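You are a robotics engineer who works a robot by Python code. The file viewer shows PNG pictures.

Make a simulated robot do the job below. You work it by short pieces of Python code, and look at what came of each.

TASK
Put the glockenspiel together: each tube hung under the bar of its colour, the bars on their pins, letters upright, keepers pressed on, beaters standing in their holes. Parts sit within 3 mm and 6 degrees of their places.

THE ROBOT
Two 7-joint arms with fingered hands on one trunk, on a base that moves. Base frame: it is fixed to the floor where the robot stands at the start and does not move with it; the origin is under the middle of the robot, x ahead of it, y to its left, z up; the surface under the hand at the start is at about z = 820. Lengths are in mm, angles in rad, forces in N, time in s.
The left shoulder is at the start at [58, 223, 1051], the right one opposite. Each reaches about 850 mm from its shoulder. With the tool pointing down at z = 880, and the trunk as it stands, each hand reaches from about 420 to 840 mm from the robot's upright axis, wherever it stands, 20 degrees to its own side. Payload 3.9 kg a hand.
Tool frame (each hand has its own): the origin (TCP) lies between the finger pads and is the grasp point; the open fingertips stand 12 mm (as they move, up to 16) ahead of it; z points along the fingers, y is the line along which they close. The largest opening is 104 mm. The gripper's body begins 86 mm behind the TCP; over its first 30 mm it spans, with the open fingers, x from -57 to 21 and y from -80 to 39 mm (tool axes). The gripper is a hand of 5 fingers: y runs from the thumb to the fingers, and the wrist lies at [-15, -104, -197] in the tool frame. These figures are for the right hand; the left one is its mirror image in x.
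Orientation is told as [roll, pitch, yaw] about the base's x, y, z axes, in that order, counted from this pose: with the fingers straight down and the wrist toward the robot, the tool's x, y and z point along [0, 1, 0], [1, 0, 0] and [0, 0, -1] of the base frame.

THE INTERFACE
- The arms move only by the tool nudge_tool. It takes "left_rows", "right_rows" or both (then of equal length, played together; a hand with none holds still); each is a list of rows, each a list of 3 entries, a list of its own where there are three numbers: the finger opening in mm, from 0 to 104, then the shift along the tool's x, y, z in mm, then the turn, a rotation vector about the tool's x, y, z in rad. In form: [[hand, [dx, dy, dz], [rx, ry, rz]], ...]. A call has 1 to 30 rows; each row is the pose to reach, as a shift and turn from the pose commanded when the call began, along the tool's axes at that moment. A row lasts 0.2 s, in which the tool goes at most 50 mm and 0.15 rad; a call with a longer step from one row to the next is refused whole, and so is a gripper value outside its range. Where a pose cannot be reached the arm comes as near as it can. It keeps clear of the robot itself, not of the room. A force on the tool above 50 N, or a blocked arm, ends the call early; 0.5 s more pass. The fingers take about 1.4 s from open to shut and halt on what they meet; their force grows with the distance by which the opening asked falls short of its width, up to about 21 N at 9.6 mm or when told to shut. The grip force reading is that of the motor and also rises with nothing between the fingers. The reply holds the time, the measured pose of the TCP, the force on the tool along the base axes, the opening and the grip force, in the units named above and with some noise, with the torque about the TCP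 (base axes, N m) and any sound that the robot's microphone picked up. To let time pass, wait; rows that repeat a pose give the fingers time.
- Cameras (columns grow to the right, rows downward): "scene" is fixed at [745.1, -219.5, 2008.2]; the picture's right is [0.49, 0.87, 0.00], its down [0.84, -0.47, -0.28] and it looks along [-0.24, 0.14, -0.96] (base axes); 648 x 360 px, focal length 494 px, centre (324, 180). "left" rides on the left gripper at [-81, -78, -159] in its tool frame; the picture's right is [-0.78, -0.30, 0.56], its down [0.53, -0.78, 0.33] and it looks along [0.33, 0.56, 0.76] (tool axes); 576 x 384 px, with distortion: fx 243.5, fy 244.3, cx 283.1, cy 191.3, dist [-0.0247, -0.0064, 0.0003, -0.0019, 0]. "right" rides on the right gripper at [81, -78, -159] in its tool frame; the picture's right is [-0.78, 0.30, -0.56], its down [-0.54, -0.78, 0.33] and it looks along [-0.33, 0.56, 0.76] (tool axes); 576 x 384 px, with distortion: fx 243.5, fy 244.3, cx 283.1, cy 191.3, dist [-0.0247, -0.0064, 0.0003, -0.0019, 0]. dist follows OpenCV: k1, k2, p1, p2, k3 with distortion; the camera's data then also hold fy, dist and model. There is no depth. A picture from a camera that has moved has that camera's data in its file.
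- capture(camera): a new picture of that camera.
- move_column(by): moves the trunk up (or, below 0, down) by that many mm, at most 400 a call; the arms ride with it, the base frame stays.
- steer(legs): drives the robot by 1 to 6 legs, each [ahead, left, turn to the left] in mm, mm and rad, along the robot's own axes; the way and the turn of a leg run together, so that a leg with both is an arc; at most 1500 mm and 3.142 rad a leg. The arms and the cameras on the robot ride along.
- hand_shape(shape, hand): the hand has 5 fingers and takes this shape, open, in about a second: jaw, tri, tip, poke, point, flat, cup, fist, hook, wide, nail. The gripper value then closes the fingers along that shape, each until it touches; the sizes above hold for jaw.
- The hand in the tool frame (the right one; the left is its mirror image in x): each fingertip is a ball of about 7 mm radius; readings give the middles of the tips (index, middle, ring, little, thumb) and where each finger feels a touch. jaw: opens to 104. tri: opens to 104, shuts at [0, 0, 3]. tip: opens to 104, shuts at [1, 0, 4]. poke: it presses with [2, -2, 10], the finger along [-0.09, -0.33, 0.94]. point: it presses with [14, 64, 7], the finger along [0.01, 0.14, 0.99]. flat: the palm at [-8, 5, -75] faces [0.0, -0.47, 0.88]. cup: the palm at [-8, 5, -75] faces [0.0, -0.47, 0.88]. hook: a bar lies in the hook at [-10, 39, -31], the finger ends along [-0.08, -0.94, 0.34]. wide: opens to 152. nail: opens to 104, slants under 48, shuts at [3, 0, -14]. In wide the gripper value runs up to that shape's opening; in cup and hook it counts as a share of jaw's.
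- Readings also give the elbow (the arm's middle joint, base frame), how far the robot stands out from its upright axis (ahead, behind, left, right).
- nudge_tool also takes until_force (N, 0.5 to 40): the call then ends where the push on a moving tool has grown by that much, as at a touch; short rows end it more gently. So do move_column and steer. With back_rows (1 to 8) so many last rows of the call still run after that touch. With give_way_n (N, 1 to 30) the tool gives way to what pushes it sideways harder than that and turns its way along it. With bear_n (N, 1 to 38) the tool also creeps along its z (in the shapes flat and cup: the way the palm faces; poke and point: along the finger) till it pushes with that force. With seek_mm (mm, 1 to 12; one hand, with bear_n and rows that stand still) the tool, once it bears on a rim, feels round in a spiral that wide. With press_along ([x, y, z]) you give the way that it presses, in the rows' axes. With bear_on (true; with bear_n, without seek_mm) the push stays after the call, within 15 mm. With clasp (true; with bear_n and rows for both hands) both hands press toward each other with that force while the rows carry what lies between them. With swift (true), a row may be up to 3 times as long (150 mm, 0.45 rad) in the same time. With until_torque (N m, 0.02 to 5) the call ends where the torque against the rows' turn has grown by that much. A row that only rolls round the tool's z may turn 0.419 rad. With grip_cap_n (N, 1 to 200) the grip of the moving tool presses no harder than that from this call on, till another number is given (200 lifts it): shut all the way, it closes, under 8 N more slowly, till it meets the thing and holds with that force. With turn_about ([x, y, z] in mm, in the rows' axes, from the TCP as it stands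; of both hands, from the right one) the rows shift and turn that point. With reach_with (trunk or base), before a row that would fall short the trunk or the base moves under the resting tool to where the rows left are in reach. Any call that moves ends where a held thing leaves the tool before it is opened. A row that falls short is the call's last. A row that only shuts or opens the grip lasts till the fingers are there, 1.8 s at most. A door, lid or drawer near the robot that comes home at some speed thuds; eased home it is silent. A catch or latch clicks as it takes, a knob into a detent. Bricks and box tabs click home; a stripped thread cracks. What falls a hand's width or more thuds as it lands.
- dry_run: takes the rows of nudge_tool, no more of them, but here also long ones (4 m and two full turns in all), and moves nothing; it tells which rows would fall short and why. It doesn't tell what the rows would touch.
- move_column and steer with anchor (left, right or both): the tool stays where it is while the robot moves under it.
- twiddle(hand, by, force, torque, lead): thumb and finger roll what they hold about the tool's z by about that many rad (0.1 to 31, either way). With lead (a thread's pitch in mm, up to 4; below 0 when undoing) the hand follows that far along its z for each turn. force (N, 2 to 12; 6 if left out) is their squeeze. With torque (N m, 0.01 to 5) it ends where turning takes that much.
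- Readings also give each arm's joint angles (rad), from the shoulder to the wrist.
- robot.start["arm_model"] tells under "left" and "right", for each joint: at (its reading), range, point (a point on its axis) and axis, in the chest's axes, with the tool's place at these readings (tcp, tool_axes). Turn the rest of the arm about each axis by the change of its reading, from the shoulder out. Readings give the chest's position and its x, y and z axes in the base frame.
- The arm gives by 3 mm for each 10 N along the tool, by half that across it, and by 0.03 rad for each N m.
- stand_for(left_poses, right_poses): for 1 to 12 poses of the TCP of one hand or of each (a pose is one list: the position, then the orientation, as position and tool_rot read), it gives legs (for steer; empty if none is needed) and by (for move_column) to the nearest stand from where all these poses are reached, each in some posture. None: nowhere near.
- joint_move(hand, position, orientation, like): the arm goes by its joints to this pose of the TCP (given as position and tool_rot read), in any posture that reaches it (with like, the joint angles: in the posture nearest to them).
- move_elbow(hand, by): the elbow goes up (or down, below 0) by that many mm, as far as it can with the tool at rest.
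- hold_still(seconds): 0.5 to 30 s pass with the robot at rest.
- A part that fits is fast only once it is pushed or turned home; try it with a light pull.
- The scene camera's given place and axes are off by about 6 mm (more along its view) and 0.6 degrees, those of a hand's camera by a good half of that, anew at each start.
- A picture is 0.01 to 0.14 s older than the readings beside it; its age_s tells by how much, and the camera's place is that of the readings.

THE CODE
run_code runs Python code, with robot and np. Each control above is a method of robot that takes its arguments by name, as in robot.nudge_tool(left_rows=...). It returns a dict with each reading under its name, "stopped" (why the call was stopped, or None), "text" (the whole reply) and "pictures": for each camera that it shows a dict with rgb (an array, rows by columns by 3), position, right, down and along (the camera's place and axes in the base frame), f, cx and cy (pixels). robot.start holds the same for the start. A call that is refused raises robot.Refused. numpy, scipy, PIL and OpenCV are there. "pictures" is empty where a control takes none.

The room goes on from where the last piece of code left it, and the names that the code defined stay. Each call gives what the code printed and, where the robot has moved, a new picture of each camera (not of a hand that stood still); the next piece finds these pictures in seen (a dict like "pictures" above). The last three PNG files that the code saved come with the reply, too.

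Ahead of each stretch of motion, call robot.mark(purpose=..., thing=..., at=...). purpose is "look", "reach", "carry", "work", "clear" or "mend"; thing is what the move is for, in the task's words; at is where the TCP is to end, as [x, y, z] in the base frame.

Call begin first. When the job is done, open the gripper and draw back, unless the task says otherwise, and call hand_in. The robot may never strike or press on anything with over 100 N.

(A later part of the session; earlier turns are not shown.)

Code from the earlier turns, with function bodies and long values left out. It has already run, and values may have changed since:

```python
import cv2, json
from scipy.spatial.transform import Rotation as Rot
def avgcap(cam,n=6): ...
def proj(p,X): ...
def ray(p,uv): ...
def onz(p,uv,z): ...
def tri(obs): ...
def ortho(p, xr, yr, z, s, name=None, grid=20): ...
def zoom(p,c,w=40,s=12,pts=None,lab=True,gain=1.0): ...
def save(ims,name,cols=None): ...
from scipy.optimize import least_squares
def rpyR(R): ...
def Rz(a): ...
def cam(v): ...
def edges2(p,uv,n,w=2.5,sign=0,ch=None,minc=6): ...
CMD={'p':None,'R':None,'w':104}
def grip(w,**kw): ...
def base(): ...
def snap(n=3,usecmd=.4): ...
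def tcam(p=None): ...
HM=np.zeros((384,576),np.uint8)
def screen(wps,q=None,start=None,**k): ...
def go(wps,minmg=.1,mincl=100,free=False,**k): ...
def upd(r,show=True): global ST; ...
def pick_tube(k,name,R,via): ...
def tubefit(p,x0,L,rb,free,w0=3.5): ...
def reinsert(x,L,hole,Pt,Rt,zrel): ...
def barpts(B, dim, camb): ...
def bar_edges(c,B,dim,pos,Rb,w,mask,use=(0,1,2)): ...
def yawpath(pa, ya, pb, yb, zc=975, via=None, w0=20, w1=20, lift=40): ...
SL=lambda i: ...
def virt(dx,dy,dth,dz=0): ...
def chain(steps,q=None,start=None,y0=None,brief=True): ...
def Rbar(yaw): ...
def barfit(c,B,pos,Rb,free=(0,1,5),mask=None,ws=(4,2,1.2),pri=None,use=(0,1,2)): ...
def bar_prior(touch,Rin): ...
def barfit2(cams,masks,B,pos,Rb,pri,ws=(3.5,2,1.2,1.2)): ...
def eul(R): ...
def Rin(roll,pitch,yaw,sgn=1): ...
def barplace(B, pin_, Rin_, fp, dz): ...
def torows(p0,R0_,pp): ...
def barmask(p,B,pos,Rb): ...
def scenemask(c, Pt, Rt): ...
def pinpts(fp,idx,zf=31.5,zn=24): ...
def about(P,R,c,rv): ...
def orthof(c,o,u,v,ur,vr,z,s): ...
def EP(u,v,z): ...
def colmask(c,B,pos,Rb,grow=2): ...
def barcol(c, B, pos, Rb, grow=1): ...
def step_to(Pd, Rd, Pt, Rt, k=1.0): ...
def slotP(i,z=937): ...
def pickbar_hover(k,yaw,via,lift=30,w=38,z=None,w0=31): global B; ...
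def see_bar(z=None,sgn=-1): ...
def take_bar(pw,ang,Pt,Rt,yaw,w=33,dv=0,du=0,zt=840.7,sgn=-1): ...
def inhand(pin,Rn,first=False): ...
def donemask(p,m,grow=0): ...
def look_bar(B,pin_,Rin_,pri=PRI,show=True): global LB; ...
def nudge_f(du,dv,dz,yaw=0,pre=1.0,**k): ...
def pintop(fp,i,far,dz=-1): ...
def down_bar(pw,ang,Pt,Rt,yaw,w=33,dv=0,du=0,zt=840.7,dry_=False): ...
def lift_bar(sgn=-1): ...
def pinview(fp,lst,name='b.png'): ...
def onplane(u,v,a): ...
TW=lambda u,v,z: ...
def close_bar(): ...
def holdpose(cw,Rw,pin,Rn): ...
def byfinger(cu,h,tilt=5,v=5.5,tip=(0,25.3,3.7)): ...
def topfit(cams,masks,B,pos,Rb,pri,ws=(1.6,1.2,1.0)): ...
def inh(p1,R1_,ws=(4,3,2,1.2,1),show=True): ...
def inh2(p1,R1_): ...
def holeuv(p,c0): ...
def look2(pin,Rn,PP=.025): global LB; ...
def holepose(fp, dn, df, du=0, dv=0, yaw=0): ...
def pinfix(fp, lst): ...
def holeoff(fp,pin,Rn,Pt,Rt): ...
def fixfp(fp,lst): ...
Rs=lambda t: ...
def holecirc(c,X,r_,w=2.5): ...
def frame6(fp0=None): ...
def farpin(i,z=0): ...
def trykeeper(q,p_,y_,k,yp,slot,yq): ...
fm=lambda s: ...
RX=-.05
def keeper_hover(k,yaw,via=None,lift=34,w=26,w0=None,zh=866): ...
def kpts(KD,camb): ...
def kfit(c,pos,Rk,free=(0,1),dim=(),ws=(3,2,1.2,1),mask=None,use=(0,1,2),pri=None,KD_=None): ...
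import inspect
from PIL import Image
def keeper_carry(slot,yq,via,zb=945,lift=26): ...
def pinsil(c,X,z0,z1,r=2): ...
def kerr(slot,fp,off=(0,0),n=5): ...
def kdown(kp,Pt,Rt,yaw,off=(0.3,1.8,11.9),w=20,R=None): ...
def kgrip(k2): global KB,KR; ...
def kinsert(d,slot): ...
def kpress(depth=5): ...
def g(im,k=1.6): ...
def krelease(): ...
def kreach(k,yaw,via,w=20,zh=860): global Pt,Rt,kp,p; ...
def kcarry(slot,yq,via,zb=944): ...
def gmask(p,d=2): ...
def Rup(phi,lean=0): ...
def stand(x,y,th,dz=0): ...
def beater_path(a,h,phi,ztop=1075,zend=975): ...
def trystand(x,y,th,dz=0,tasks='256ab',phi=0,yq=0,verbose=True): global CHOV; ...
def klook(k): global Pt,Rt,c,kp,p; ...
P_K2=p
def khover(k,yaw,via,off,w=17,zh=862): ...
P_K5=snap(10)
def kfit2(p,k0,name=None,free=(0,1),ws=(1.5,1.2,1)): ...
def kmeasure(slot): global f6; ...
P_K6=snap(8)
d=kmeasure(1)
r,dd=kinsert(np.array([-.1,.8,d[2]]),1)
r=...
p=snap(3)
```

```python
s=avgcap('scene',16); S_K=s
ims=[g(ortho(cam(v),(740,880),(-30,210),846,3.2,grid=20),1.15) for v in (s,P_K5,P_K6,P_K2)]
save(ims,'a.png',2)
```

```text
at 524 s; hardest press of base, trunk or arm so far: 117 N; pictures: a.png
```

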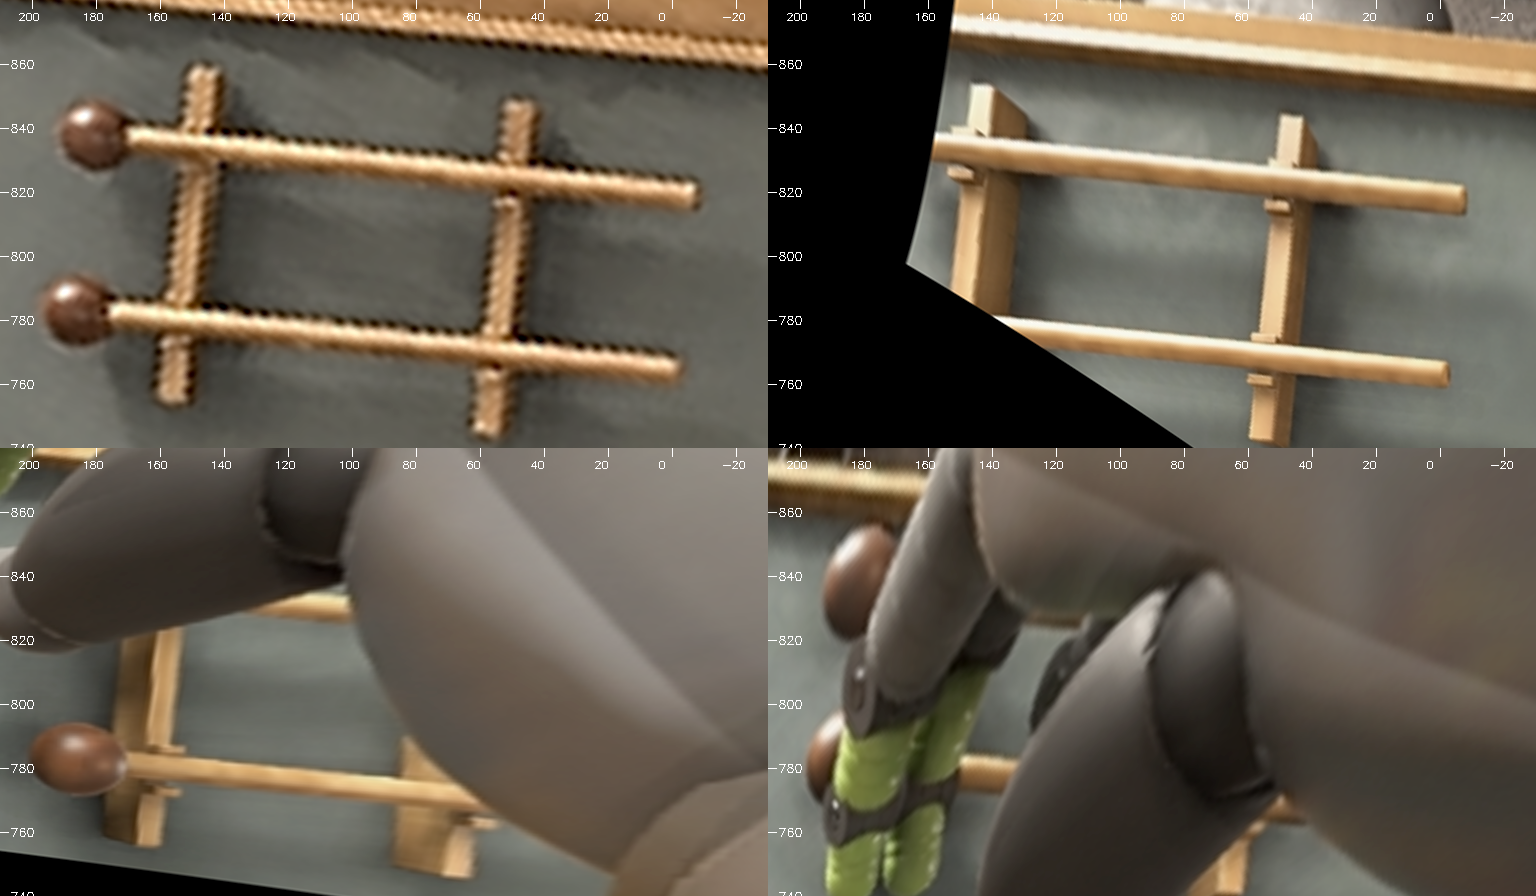

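```python
BT={'b1':dict(h=np.array([783,186,846.]),e=np.array([764.3,-2.5,846.])),'b2':dict(h=np.array([837.5,180,846.]),e=np.array([818.5,-8,846.]))}
def bgrip(b,L=121):
    a=BT[b]['h']-BT[b]['e']; a/=np.linalg.norm(a); return BT[b]['e']+L*a,np.degrees(np.arctan2(-a[0],a[1]))
T=tcam(); print([(L,proj(T,np.array([-L,0,3.6]))[0].round(),HM[tuple(proj(T,np.array([-L,0,3.6]))[0].round().astype(int)[::-1])]) for L in (90,100,110,120,130,140)])
r=krelease()
assert r['right_grip_width']>15
G,yb=bgrip('b1'); print(G,yb)
def bhover(G,yb,via,zh=872,w=24):
    p0,R0_=base(); y0=np.degrees(rpyR(R0_)[2]); Rq=Rbar(yb); Pe=np.r_[G[:2],zh]
    wp=yawpath(p0,y0,Pe+[0,0,24],yb,via=via,w0=20,w1=w,lift=32); wp=[(p0+[0,0,12],R0_,20)]+[(a,R@Rot.from_euler('x',RX).as_matrix(),w_) for a,R,w_ in wp]+[(Pe+[0,0,4],Rq,w),(Pe,Rq,w)]
    print(fm(screen(wp))); robot.mark(purpose='reach',thing='beater',at=[round(Pe[0]),round(Pe[1]),850])
    return go(wp,vmax=42,hold=1)
r=bhover(G,yb,[640,-80,975]); P_B1=p=snap(8)
Image.fromarray(p['rgb']).resize((1152,768),Image.LANCZOS).save('a.png')
```

```text
[(90, array([356., 282.]), np.uint8(1)), (100, array([363., 286.]), np.uint8(1)), (110, array([370., 290.]), np.uint8(0)), (120, array([377., 294.]), np.uint8(0)), (130, array([383., 298.]), np.uint8(1)), (140, array([389., 302.]), np.uint8(1))]
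t 524.9 stop None | p [511.5, -263.5, 940.5] o [ 0.1 -3.  21.8] F [0.4, 0.7, 0.0] w 20.9 0.1 | q [ 1.63  2.04 -1.36  1.3   2.05 -1.21 -0.8 ] el [136.4, -193.9, 1091.9]
None
[776.2450788  117.90894939 846.        ] -5.665447551806724
182/182/0.54(j2)
t 528.3 stop None | p [777.7, 117.9, 871.9] o [-0.2 -2.6 -5.6] F [0.6, 0.8, 0.0] w 24.3 0.0 | q [ 1.41  1.03 -1.15  1.36  0.89 -1.21  0.82] el [413.3, -56.3, 1026.9]
at 528 s; hardest press of base, trunk or arm so far: 117 N; pictures: scene, right, a.png
```

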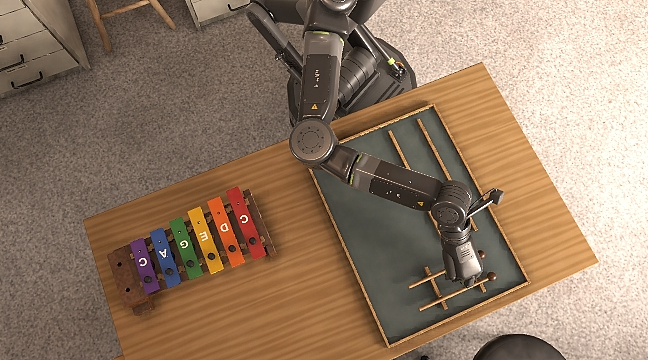

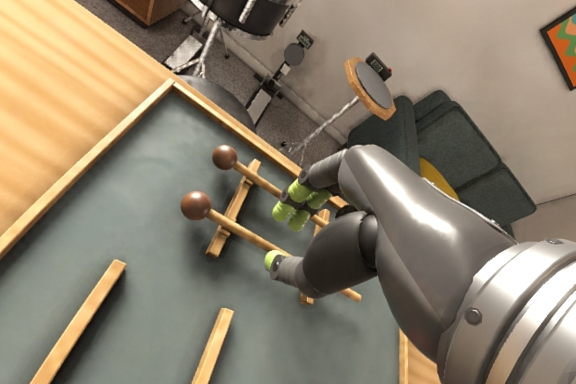

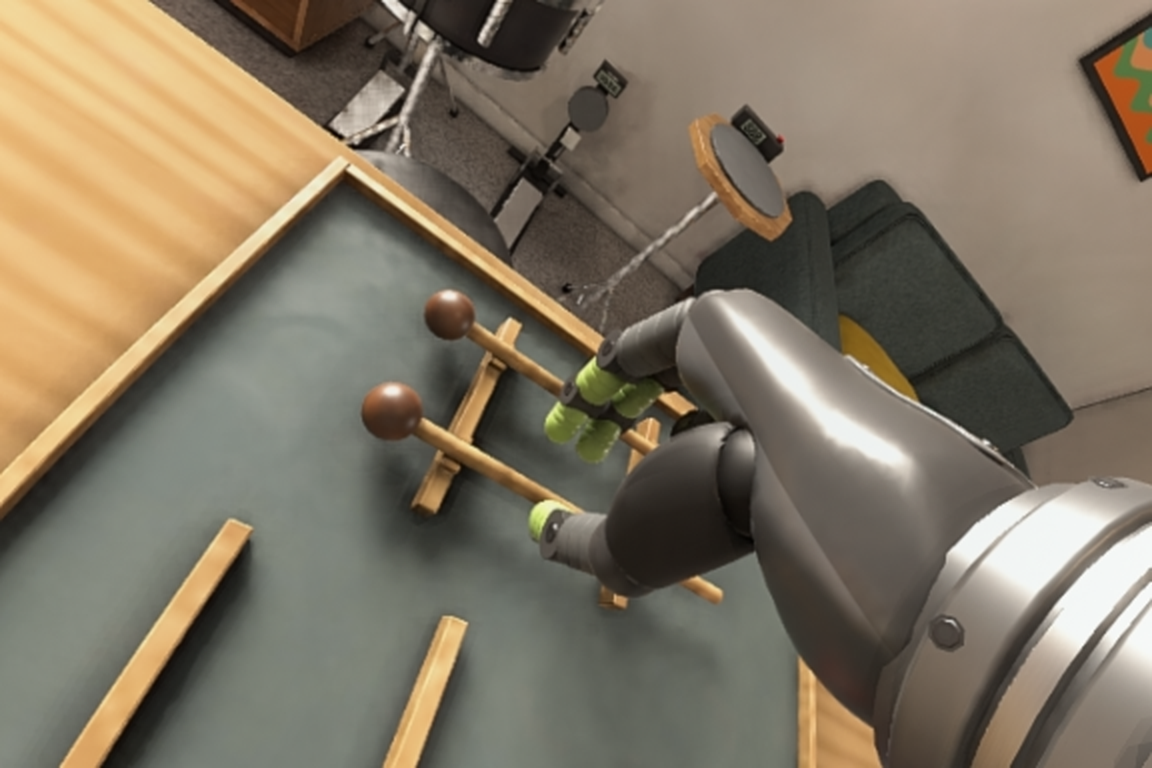

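```python
def bsil(c,E,Hh,r,R,ts):
    a=Hh-E; L=np.linalg.norm(a); a=a/L; P=E+np.outer(ts,a); n=np.cross(a,P-c['position']); n/=np.linalg.norm(n,axis=1,keepdims=True)
    pts=[P+r*n,P-r*n]; N=[n,-n]
    d=Hh-c['position']; D=np.linalg.norm(d); d/=D; e1=np.cross(d,a); e1/=np.linalg.norm(e1); e2=np.cross(d,e1); e2*=np.sign(e2@a)
    an=np.linspace(-2.3,2.3,22); m=np.outer(np.cos(an),e2)+np.outer(np.sin(an),e1); pts.append(Hh-d*R*R/D+m*R*np.sqrt(1-(R/D)**2)); N.append(m)
    return np.concatenate(pts),np.concatenate(N),np.r_[np.zeros(2*len(ts)),np.ones(22)]
def bedges(c,E,Hh,r,R,ts,w,mask=None):
    P,N,S=bsil(c,E,Hh,r,R,ts); uv=proj(c,P); nn=proj(c,P+.1*N)-uv; a=(Hh-E)/np.linalg.norm(Hh-E); tt=proj(c,P+.1*a)-uv; tt/=np.linalg.norm(tt,axis=1,keepdims=True)
    nn=np.where(S[:,None]==0,nn-(nn*tt).sum(1,keepdims=True)*tt,nn); nn/=np.linalg.norm(nn,axis=1,keepdims=True)
    H_,W_=c['rgb'].shape[:2]; ins=(uv[:,0]>5)&(uv[:,1]>5)&(uv[:,0]<W_-6)&(uv[:,1]<H_-6)
    e,_,ok=edges2(c,uv,nn,w,-1,[.707,0,-.707],2.5); ok&=ins
    if mask is not None: q=np.clip(uv.round().astype(int),0,[W_-1,H_-1]); ok&=mask[q[:,1],q[:,0]]==0
    return e,nn,ok
TS=np.r_[np.arange(4,44,4),np.arange(68,146,4),np.arange(167,176,4)]
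def bfit(b,views,masks,z0=846.):
    x=np.r_[BT[b]['e'][0],BT[b]['e'][2],BT[b]['h'],4.,11.5]; ye=BT[b]['e'][1]
    for w in (2.5,1.5,1.2):
        obs=[bedges(c,np.r_[x[0],ye,x[1]],x[2:5],x[5],x[6],TS,w,m) for c,m in zip(views,masks)]
        def f(y): return np.concatenate([(((proj(c,bsil(c,np.r_[y[0],ye,y[1]],y[2:5],y[5],y[6],TS)[0])-e)*nn).sum(1))[ok] for c,(e,nn,ok) in zip(views,obs)]+[[(y[1]-y[4])*3]])
        sol=least_squares(f,x,loss='soft_l1',f_scale=.2); x=sol.x
    print(b,x.round(2),round(np.median(abs(sol.fun)),2),[int(o[2].sum()) for o in obs]); return x,obs
HM2=cv2.dilate(HM,np.ones((3,3),np.uint8))
V=[cam(P_B1),cam(S_K),cam(P_K5),cam(P_K6),cam(P_K2)]; MS=[HM2,None,HM2,HM2,HM2]
for b in ('b1','b2'):
    x,obs=bfit(b,V,MS); bfit(b,V[:2],MS[:2]); bfit(b,[V[0],V[2]],[HM2,HM2]); bfit(b,[V[1],V[4]],[None,HM2])
    if b=='b1': o1=obs[0]
c=V[0]; save([zoom(P_B1,[225,222],45,7,pts=o1[0][o1[2]]),zoom(P_B1,[350,290],22,14,pts=o1[0][o1[2]])],'a.png')
```

```text
code247:8: RuntimeWarning: invalid value encountered in divide
  P,N,S=bsil(c,E,Hh,r,R,ts); uv=proj(c,P); nn=proj(c,P+.1*N)-uv; a=(Hh-E)/np.linalg.norm(Hh-E); tt=proj(c,P+.1*a)-uv; tt/=np.linalg.norm(tt,axis=1,keepdims=True)
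code247:9: RuntimeWarning: invalid value encountered in divide
  nn=np.where(S[:,None]==0,nn-(nn*tt).sum(1,keepdims=True)*tt,nn); nn/=np.linalg.norm(nn,axis=1,keepdims=True)
b1 [763.59 843.92 782.83 184.51 844.23   4.1   11.22] 0.29 [48, 86, 51, 58, 2]
b1 [764.36 843.05 783.37 184.36 843.07   3.93  11.3 ] 0.13 [47, 86]
b1 [763.23 844.88 782.56 184.52 844.88   4.17  11.21] 0.21 [49, 52]
b1 [764.42 844.73 783.62 186.13 844.73   3.97  11.05] 0.11 [86, 6]
b2 [818.87 843.57 838.37 178.97 843.58   4.12  11.34] 0.15 [38, 83, 47, 0, 1]
b2 [818.81 843.71 838.31 178.99 843.72   3.99  11.31] 0.12 [38, 84]
b2 [816.57 847.27 835.46 179.51 847.27   3.89  11.13] 0.11 [37, 37]
b2 [818.9  844.28 838.55 181.3  844.28   4.14  10.34] 0.13 [84, 6]
at 528 s; hardest press of base, trunk or arm so far: 117 N; pictures: a.png
```

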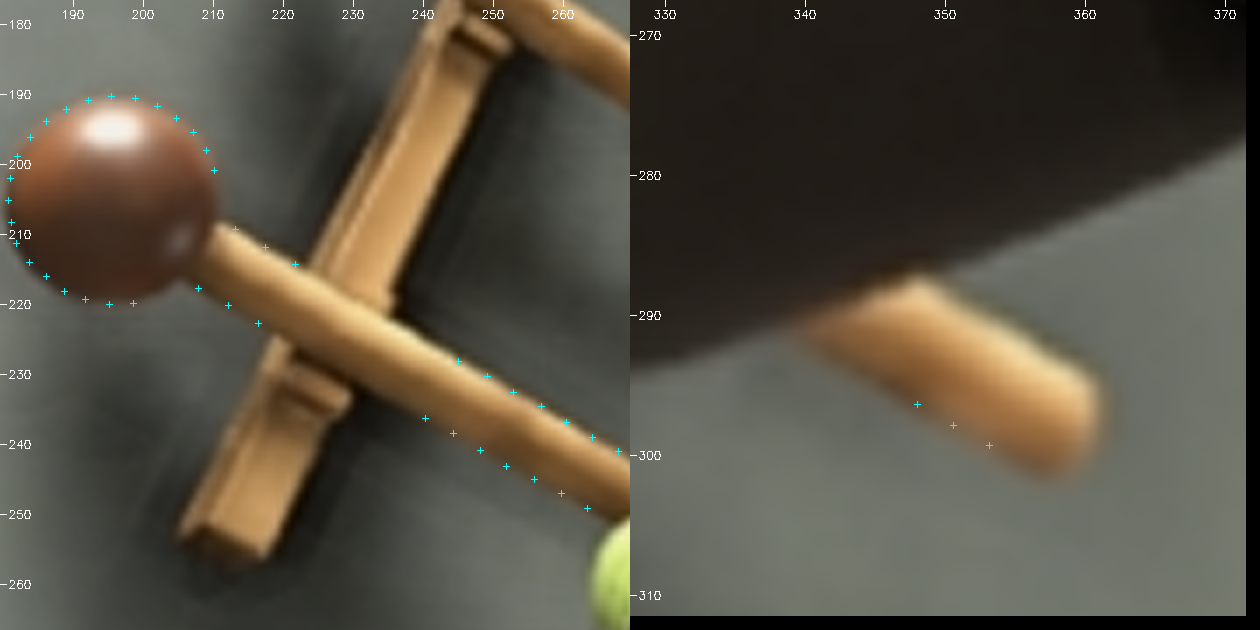

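```python
p=avgcap('right',16); q=dict(P_B1); q['rgb']=p['rgb']; P_B1=q; c=cam(P_B1)
top=onz(c,[210,250.7],840)[0]; top2=onz(c,[217.6,256],840)[0]
pts=np.array([np.r_[t[:2],z] for t in (top,top2) for z in (828,830,832,840)])
c5=cam(P_K5)
save([zoom(P_B1,[213,252],12,26,pts=proj(c,pts),gain=1.8),zoom(P_K5,[42,160],16,20,gain=1.6)],'a.png'); print(top,top2)
```

```text
[755.20478242 160.38367929 840.        ] [753.52853905 153.30955665 840.        ]
at 528 s; hardest press of base, trunk or arm so far: 117 N; pictures: a.png
```

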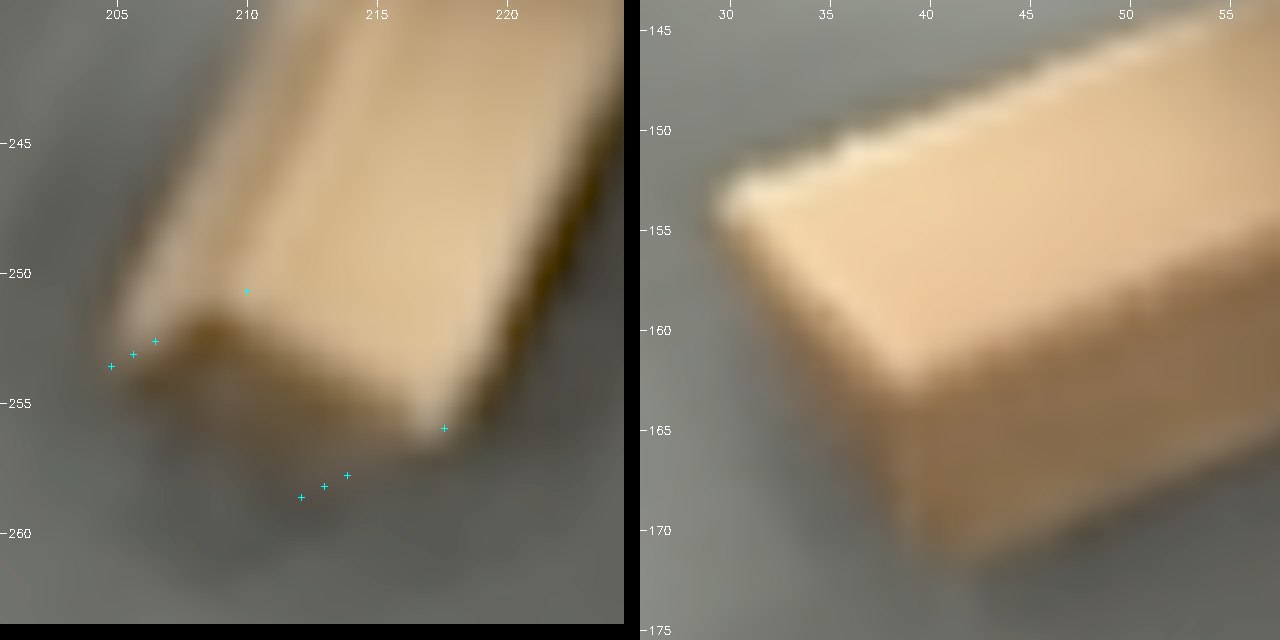

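```python
for cc,t_,b_ in ((c5,(38.7,163.2),(40.9,172.2)),(c,(208.7,251.6),(205.0,254.0)),(c,(217.4,256.3),(213.0,258.5))):
    B=onz(cc,b_,830)[0]; sol=least_squares(lambda h:proj(cc,B+[0,0,h[0]])[0]-t_,[10.]); print(B.round(1),sol.x,sol.fun.round(2))
# side face of the rest along its length, in the k5 picture
im=g(ortho(c5,(735,860),(35,70),840,9,grid=10),1.3); im2=g(ortho(c5,(735,860),(35,70),830,9,grid=10),1.3); im3=g(ortho(cam(S_K),(735,860),(35,70),840,9,grid=10),1.3)
save([im,im2,im3],'a.png')
```

```text
[742.9  54.5 830. ] [11.45239116] [-1.07  0.41]
[754.4 160.6 830. ] [8.89249347] [0.16 0.28]
[753.3 153.2 830. ] [9.6413856] [0.05 0.1 ]
at 528 s; hardest press of base, trunk or arm so far: 117 N; pictures: a.png
```

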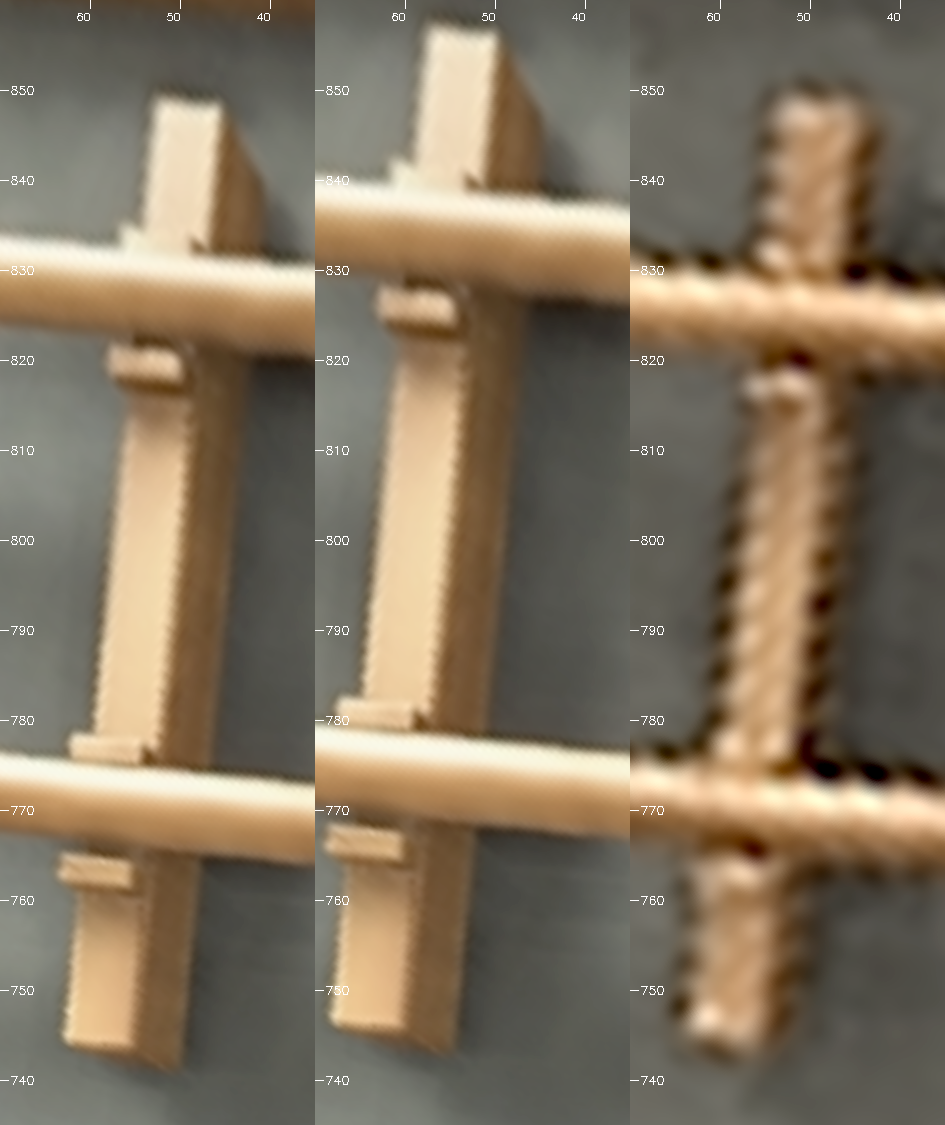

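```python
def bfit1(b,p,z=844.,mask=None):
    c=cam(p); x=np.r_[BT[b]['e'][0],BT[b]['h'][:2]]; ye=BT[b]['e'][1]; mask=HM2 if mask is None else mask
    for w in (2.5,1.5,1.2):
        e,nn,ok=bedges(c,np.r_[x[0],ye,z],np.r_[x[1:3],z],4,11.25,TS,w,mask)
        sol=least_squares(lambda y:np.r_[(((proj(c,bsil(c,np.r_[y[0],ye,z],np.r_[y[1:3],z],4,11.25,TS)[0])-e)*nn).sum(1))[ok],.5*((y[1]-y[0])-18.9)],x,loss='soft_l1',f_scale=.2); x=sol.x
    BT[b]['e']=np.r_[x[0],ye,z]; BT[b]['h']=np.r_[x[1:3],z]; print(b,x.round(2),round(np.median(abs(sol.fun)),2),ok.sum()); return e[ok]
BT['b1']['e'][1]=-3.0; BT['b2']['e'][1]=-8.5
bfit1('b1',P_B1); bfit1('b2',P_B1); print(onz(cam(P_B1),[359.7,298.6],844))
def bdown(b,p,L=112,w=17):
    G,yb=bgrip(b,L); Rd=Rbar(yb); Pd=G-Rd@np.array([0,0,3.2]); Pc,Rc=step_to(Pd,Rd,*p['tool']); print(G,yb,Pd)
    robot.mark(purpose='reach',thing='beater',at=Pc.round().tolist()); h=base()[0][2]-Pc[2]
    r=go([(Pc+[0,0,h*.6],Rc,w+3),(Pc+[0,0,3],Rc,w),(Pc+[0,0,.8],Rc,w),(Pc,Rc,w)],vmax=8,rad=2,hold=1)
    p=snap(5); uv=bfit1(b,p); Pt,Rt=p['tool']; G,yb=bgrip(b,L); rel=(G-Pt)@Rt; print('shaft in tool',rel.round(2),yb,eul(Rt) if 0 else np.degrees(rpyR(Rt)).round(2),r.get('right_touch'),r['right_fingertips'])
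    save(zoom(p,[290,250],100,4,pts=uv),'a.png'); return rel,p
rel,p=bdown('b1',P_B1)
```

```text
b1 [763.79 782.89 184.36] 0.14 48
b2 [818.65 838.13 178.97] 0.16 38
[[763.47915976  -6.20586428 844.        ]]
[775.14514148 108.4227694  844.        ] -5.819557858563436 [774.98603241 108.43898599 847.19600083]
t 530.2 stop None | p [775.4, 110.5, 846.2] o [ 0.2 -2.6 -5.6] F [-1.4, -0.1, -0.8] w 16.3 0.1 | q [ 1.35  1.05 -1.15  1.37  0.88 -1.14  0.84] el [406.6, -62.1, 1022.8]
b1 [764.25 783.7  184.84] 0.16 54
shaft in tool [-0.55  0.76  2.63] -5.910722537156408 [ 0.17 -2.82 -5.68] [None, None, None, None, [0.6, -3.1, 2.8]] [[7.5, 13.6, 3.1], [-9.3, 11.8, 3.1], [-25.4, -6.3, -59.1], [-34.6, -8.1, -65.1], [0.8, -10.3, 1.0]]
at 530 s; hardest press of base, trunk or arm so far: 117 N; pictures: scene, right, a.png
```

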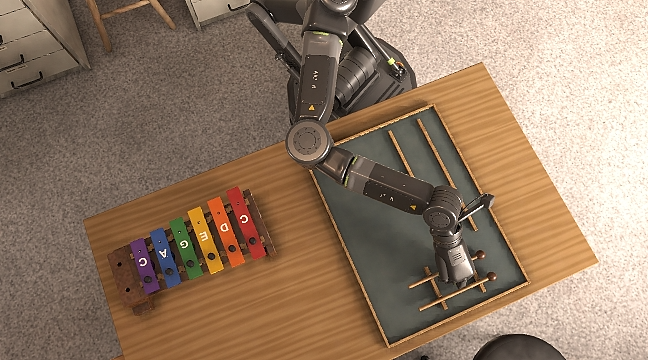

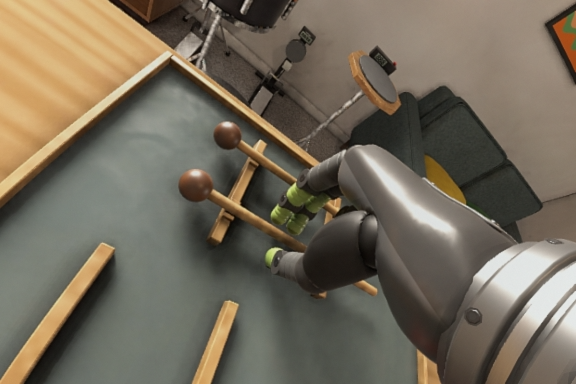

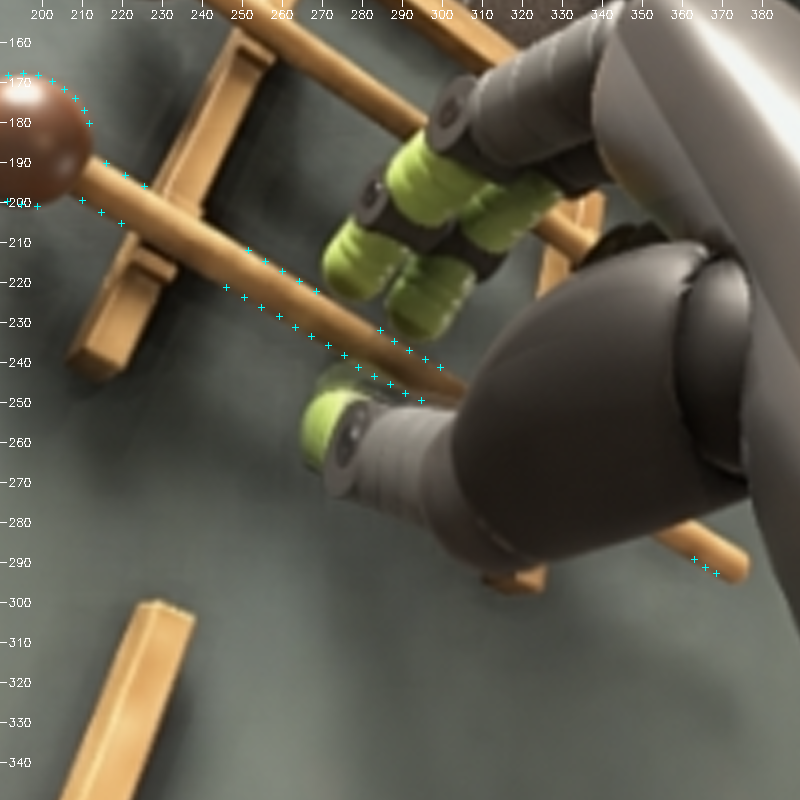

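```python
r=grip(0,grip_cap_n=6); print(r.get('right_touch'))
pa=snap(6); uv=bfit1('b1',pa); Pt,Rt=pa['tool']; G,yb=bgrip('b1',112); print(((G-Pt)@Rt).round(2),yb)
save([zoom(pa,[282,236],32,10,gain=1.3),zoom(pa,[290,250],100,3,pts=uv)],'a.png')
```

```text
t 532.5 stop None | p [772.8, 108.3, 847.2] o [ 0.2 -2.8 -5.6] F [0.0, 0.2, -0.2] w 0.0 6.3 | q [ 1.35  1.06 -1.14  1.38  0.88 -1.14  0.84] el [406.8, -61.7, 1024.5]
   tips [[7.6, 4.3, 4.4], [-9.6, 4.5, 3.0], [-24.3, -6.0, -65.2], [-36.8, -5.6, -70.0], [0.1, -3.5, 1.8]]
None
b1 [762.03 781.11 159.86] 0.08 4
[0.32 1.31 2.93] -6.679634375539037
at 532 s; hardest press of base, trunk or arm so far: 117 N; pictures: scene, right, a.png
```

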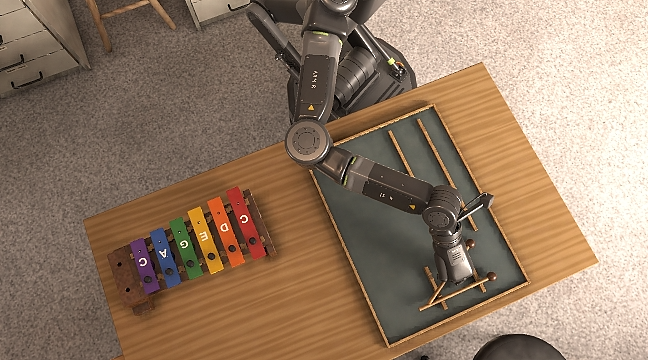

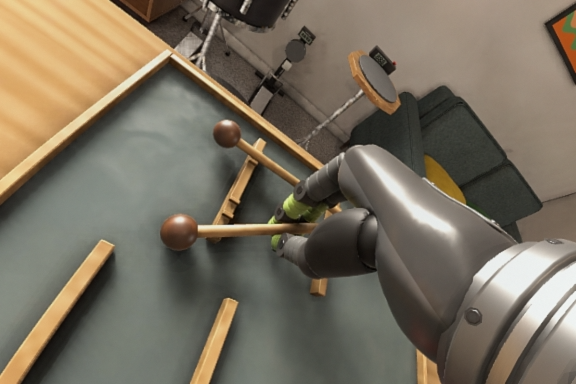

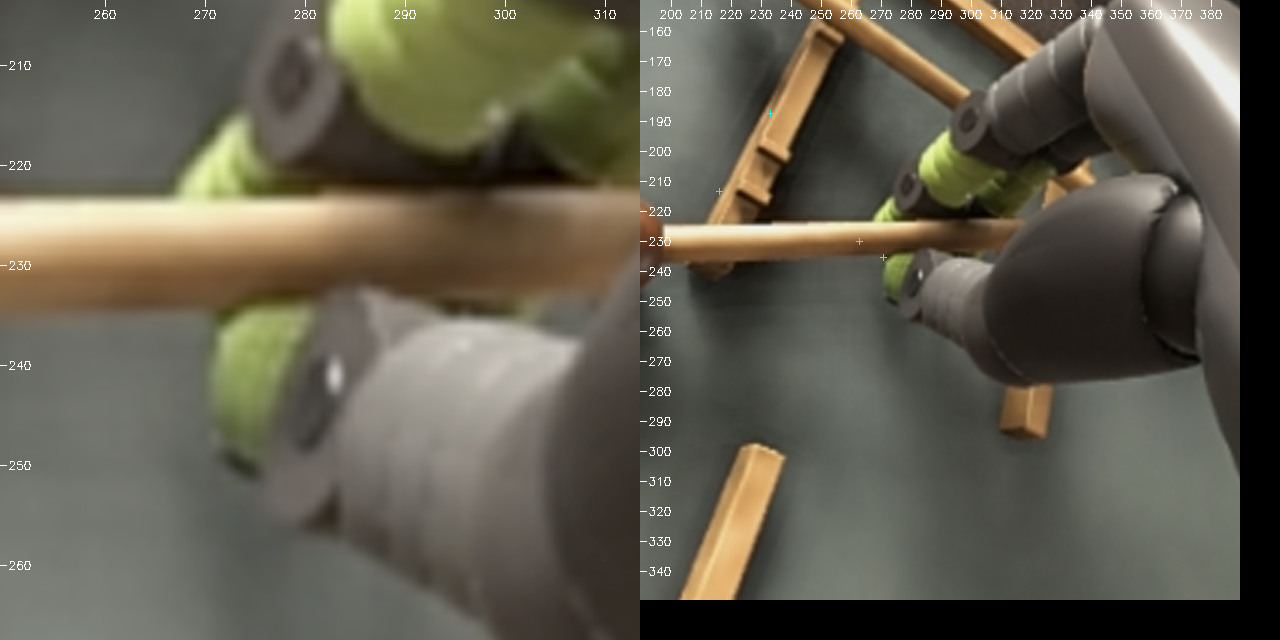

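```python
s=avgcap('scene',16); pa=snap(10); cs=cam(s); c=cam(pa)
save([zoom(s,[455,275],50,8,gain=1.2),zoom(pa,[250,220],100,4,gain=1.2)],'a.png')
def sphere(c,uv0,r0):
    an=np.linspace(0,2*np.pi,36,endpoint=False); x=np.r_[uv0,r0]
    for w in (2.5,1.5):
        nn=np.c_[np.cos(an),np.sin(an)]; e,_,ok=edges2(c,x[:2]+x[2]*nn,nn,w,-1,[.707,0,-.707],2.5)
        x=least_squares(lambda y:(np.linalg.norm(e-y[:2],axis=1)-y[2])[ok],x,loss='soft_l1',f_scale=.2).x
    return x,e[ok]
xh,eh=sphere(c,[179,231],18.5); print(xh)
rays=np.array([ray(c,u) if np.ndim(ray(c,u))==1 else ray(c,u)[0] for u in eh]); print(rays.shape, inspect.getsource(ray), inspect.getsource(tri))
```

```text
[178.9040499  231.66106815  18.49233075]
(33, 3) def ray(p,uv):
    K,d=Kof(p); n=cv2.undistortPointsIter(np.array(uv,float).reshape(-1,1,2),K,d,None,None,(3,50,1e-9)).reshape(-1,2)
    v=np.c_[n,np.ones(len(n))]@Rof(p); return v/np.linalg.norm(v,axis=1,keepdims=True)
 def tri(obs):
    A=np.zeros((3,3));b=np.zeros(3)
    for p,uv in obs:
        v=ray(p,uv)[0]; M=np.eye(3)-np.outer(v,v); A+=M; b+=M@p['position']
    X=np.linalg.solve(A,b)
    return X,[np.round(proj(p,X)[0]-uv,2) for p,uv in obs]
at 532 s; hardest press of base, trunk or arm so far: 117 N; pictures: a.png
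```

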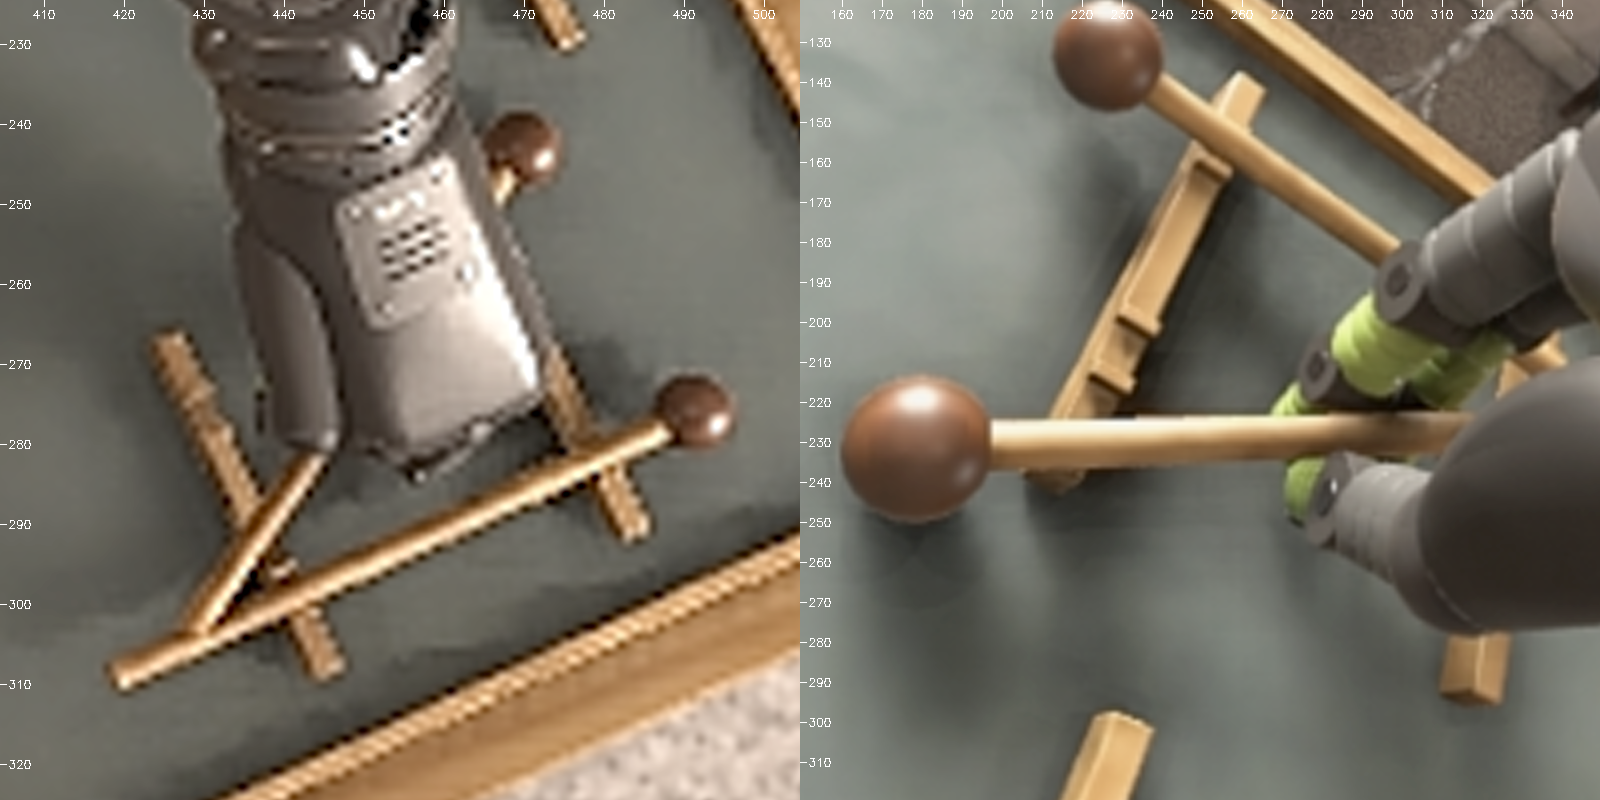

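```python
xs,_=sphere(cs,[469.8,243],4.8); print(xs)
Hd,res=tri([(c,xh[:2]),(cs,xs[:2])]); print('head',Hd.round(1),res)
# shaft axis: planes through each camera
def plane(cc,u1,u2): n=np.cross(ray(cc,u1)[0],ray(cc,u2)[0]); return n/np.linalg.norm(n)
n1=plane(c,xh[:2],[312,227.3]); n2=plane(cs,xs[:2],[430.5,301.2]); a=np.cross(n1,n2); a/=np.linalg.norm(a); a*=-np.sign(a[1]); print(a,np.degrees(np.arctan2(a[0],-a[1])),np.degrees(np.arcsin(a[2])))
Pt,Rt=pa['tool']
for t in (70,80,90,130,150,170,191): X=Hd+a*t; print(t,X.round(1),((X-Pt)@Rt).round(1),proj(cs,X)[0].round(1))
print(BT['b2']); bfit1('b2',pa); print(onz(cs,[419,309],844),onz(cam(S_K),[419,309],844))
save([zoom(S_K,[440,295],25,12),zoom(s,[440,295],25,12)],'a.png')
```

```text
[469.51500058 243.48776512   5.04969303]
head [749.3 180.4 838.9] [array([-0.08, -0.45]), array([-0.12, -0.05])]
[ 0.36391086 -0.90519395  0.2195286 ] 21.901374385699434 12.681347187001931
70 [774.7 117.1 854.3] [ 9.1  0.6 -7.4] [454.7 265.1]
80 [778.4 108.  856.5] [ 0.5  5.2 -9.4] [452.6 268.3]
90 [782.   99.  858.7] [ -8.2   9.9 -11.4] [450.4 271.5]
130 [796.6  62.8 867.4] [-42.7  28.3 -19.3] [441.5 284.6]
150 [803.8  44.7 871.8] [-60.   37.6 -23.3] [437.  291.3]
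170 [811.1  26.6 876.2] [-77.3  46.8 -27.3] [432.4 298.2]
191 [818.8   7.5 880.8] [-95.4  56.5 -31.5] [427.5 305.4]
{'h': array([838.13366447, 178.96542575, 844.        ]), 'e': array([818.64661111,  -8.5       , 844.        ])}
b2 [819.35 839.23 179.26] 0.27 40
[[818.57355556  -6.30562998 844.        ]] [[818.57355556  -6.30562998 844.        ]]
at 532 s; hardest press of base, trunk or arm so far: 117 N; pictures: a.png
```

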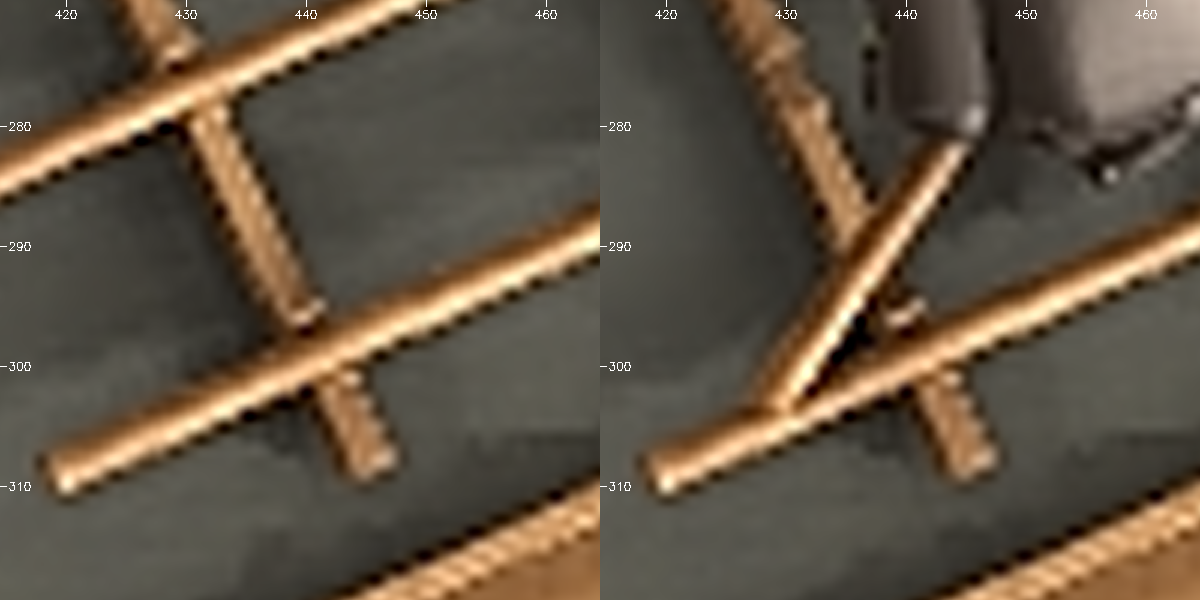

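```python
x2,_=sphere(c,[226.5,133.5],13.5); x2s,_=sphere(cs,[491,275.8],4.9); H2,res=tri([(c,x2[:2]),(cs,x2s[:2])]); print('b2 head',H2.round(2),res,'above b1 head',H2[2]-Hd[2])
p0,R0_=base(); tgt=p0+[-5.5,-1,-3]
robot.mark(purpose='mend',thing='beater',at=tgt.round().tolist())
R1=Rz(np.radians(8))@R0_
r=go([(tgt,R1,0)],vmax=3,wmax=.06); print(r.get('right_touch'))
rows=[[w,[0,0,0],[0,0,0]] for w in (4,8,12,16,20,25,30,36)]
r=upd(robot.nudge_tool(right_rows=rows)); CMD['w']=36; print(r.get('right_touch'),r['right_fingertips'])
s=avgcap('scene',8); pa=snap(6); cs=cam(s); c=cam(pa)
save([zoom(s,[455,275],50,8,gain=1.2),zoom(pa,[270,220],125,3,gain=1.2)],'a.png')
```

```text
b2 head [837.66 179.91 845.98] [array([-0.11, -0.22]), array([-0.09,  0.  ])] above b1 head 7.073324866051394
t 533.7 stop None | p [768.8, 109.1, 842.5] o [-0.1 -2.9  2.5] F [0.8, 0.1, 0.6] w 0.0 5.9 | q [ 1.32  1.1  -1.13  1.39  0.97 -1.06  0.68] el [397.4, -68.7, 1024.3]
None
t 536.6 stop None | p [768.7, 109.1, 842.5] o [-0.1 -2.9  2.3] F [-0.4, -0.6, 0.2] w 36.1 0.0 | q [ 1.32  1.1  -1.13  1.39  0.97 -1.06  0.68] el [397.4, -68.7, 1024.3]
None [[7.8, 25.4, 4.3], [-9.3, 25.7, 3.6], [-25.3, -7.0, -55.5], [-37.3, -7.8, -61.4], [-0.1, -26.5, 2.2]]
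at 537 s; hardest press of base, trunk or arm so far: 117 N; pictures: scene, right, a.png
```

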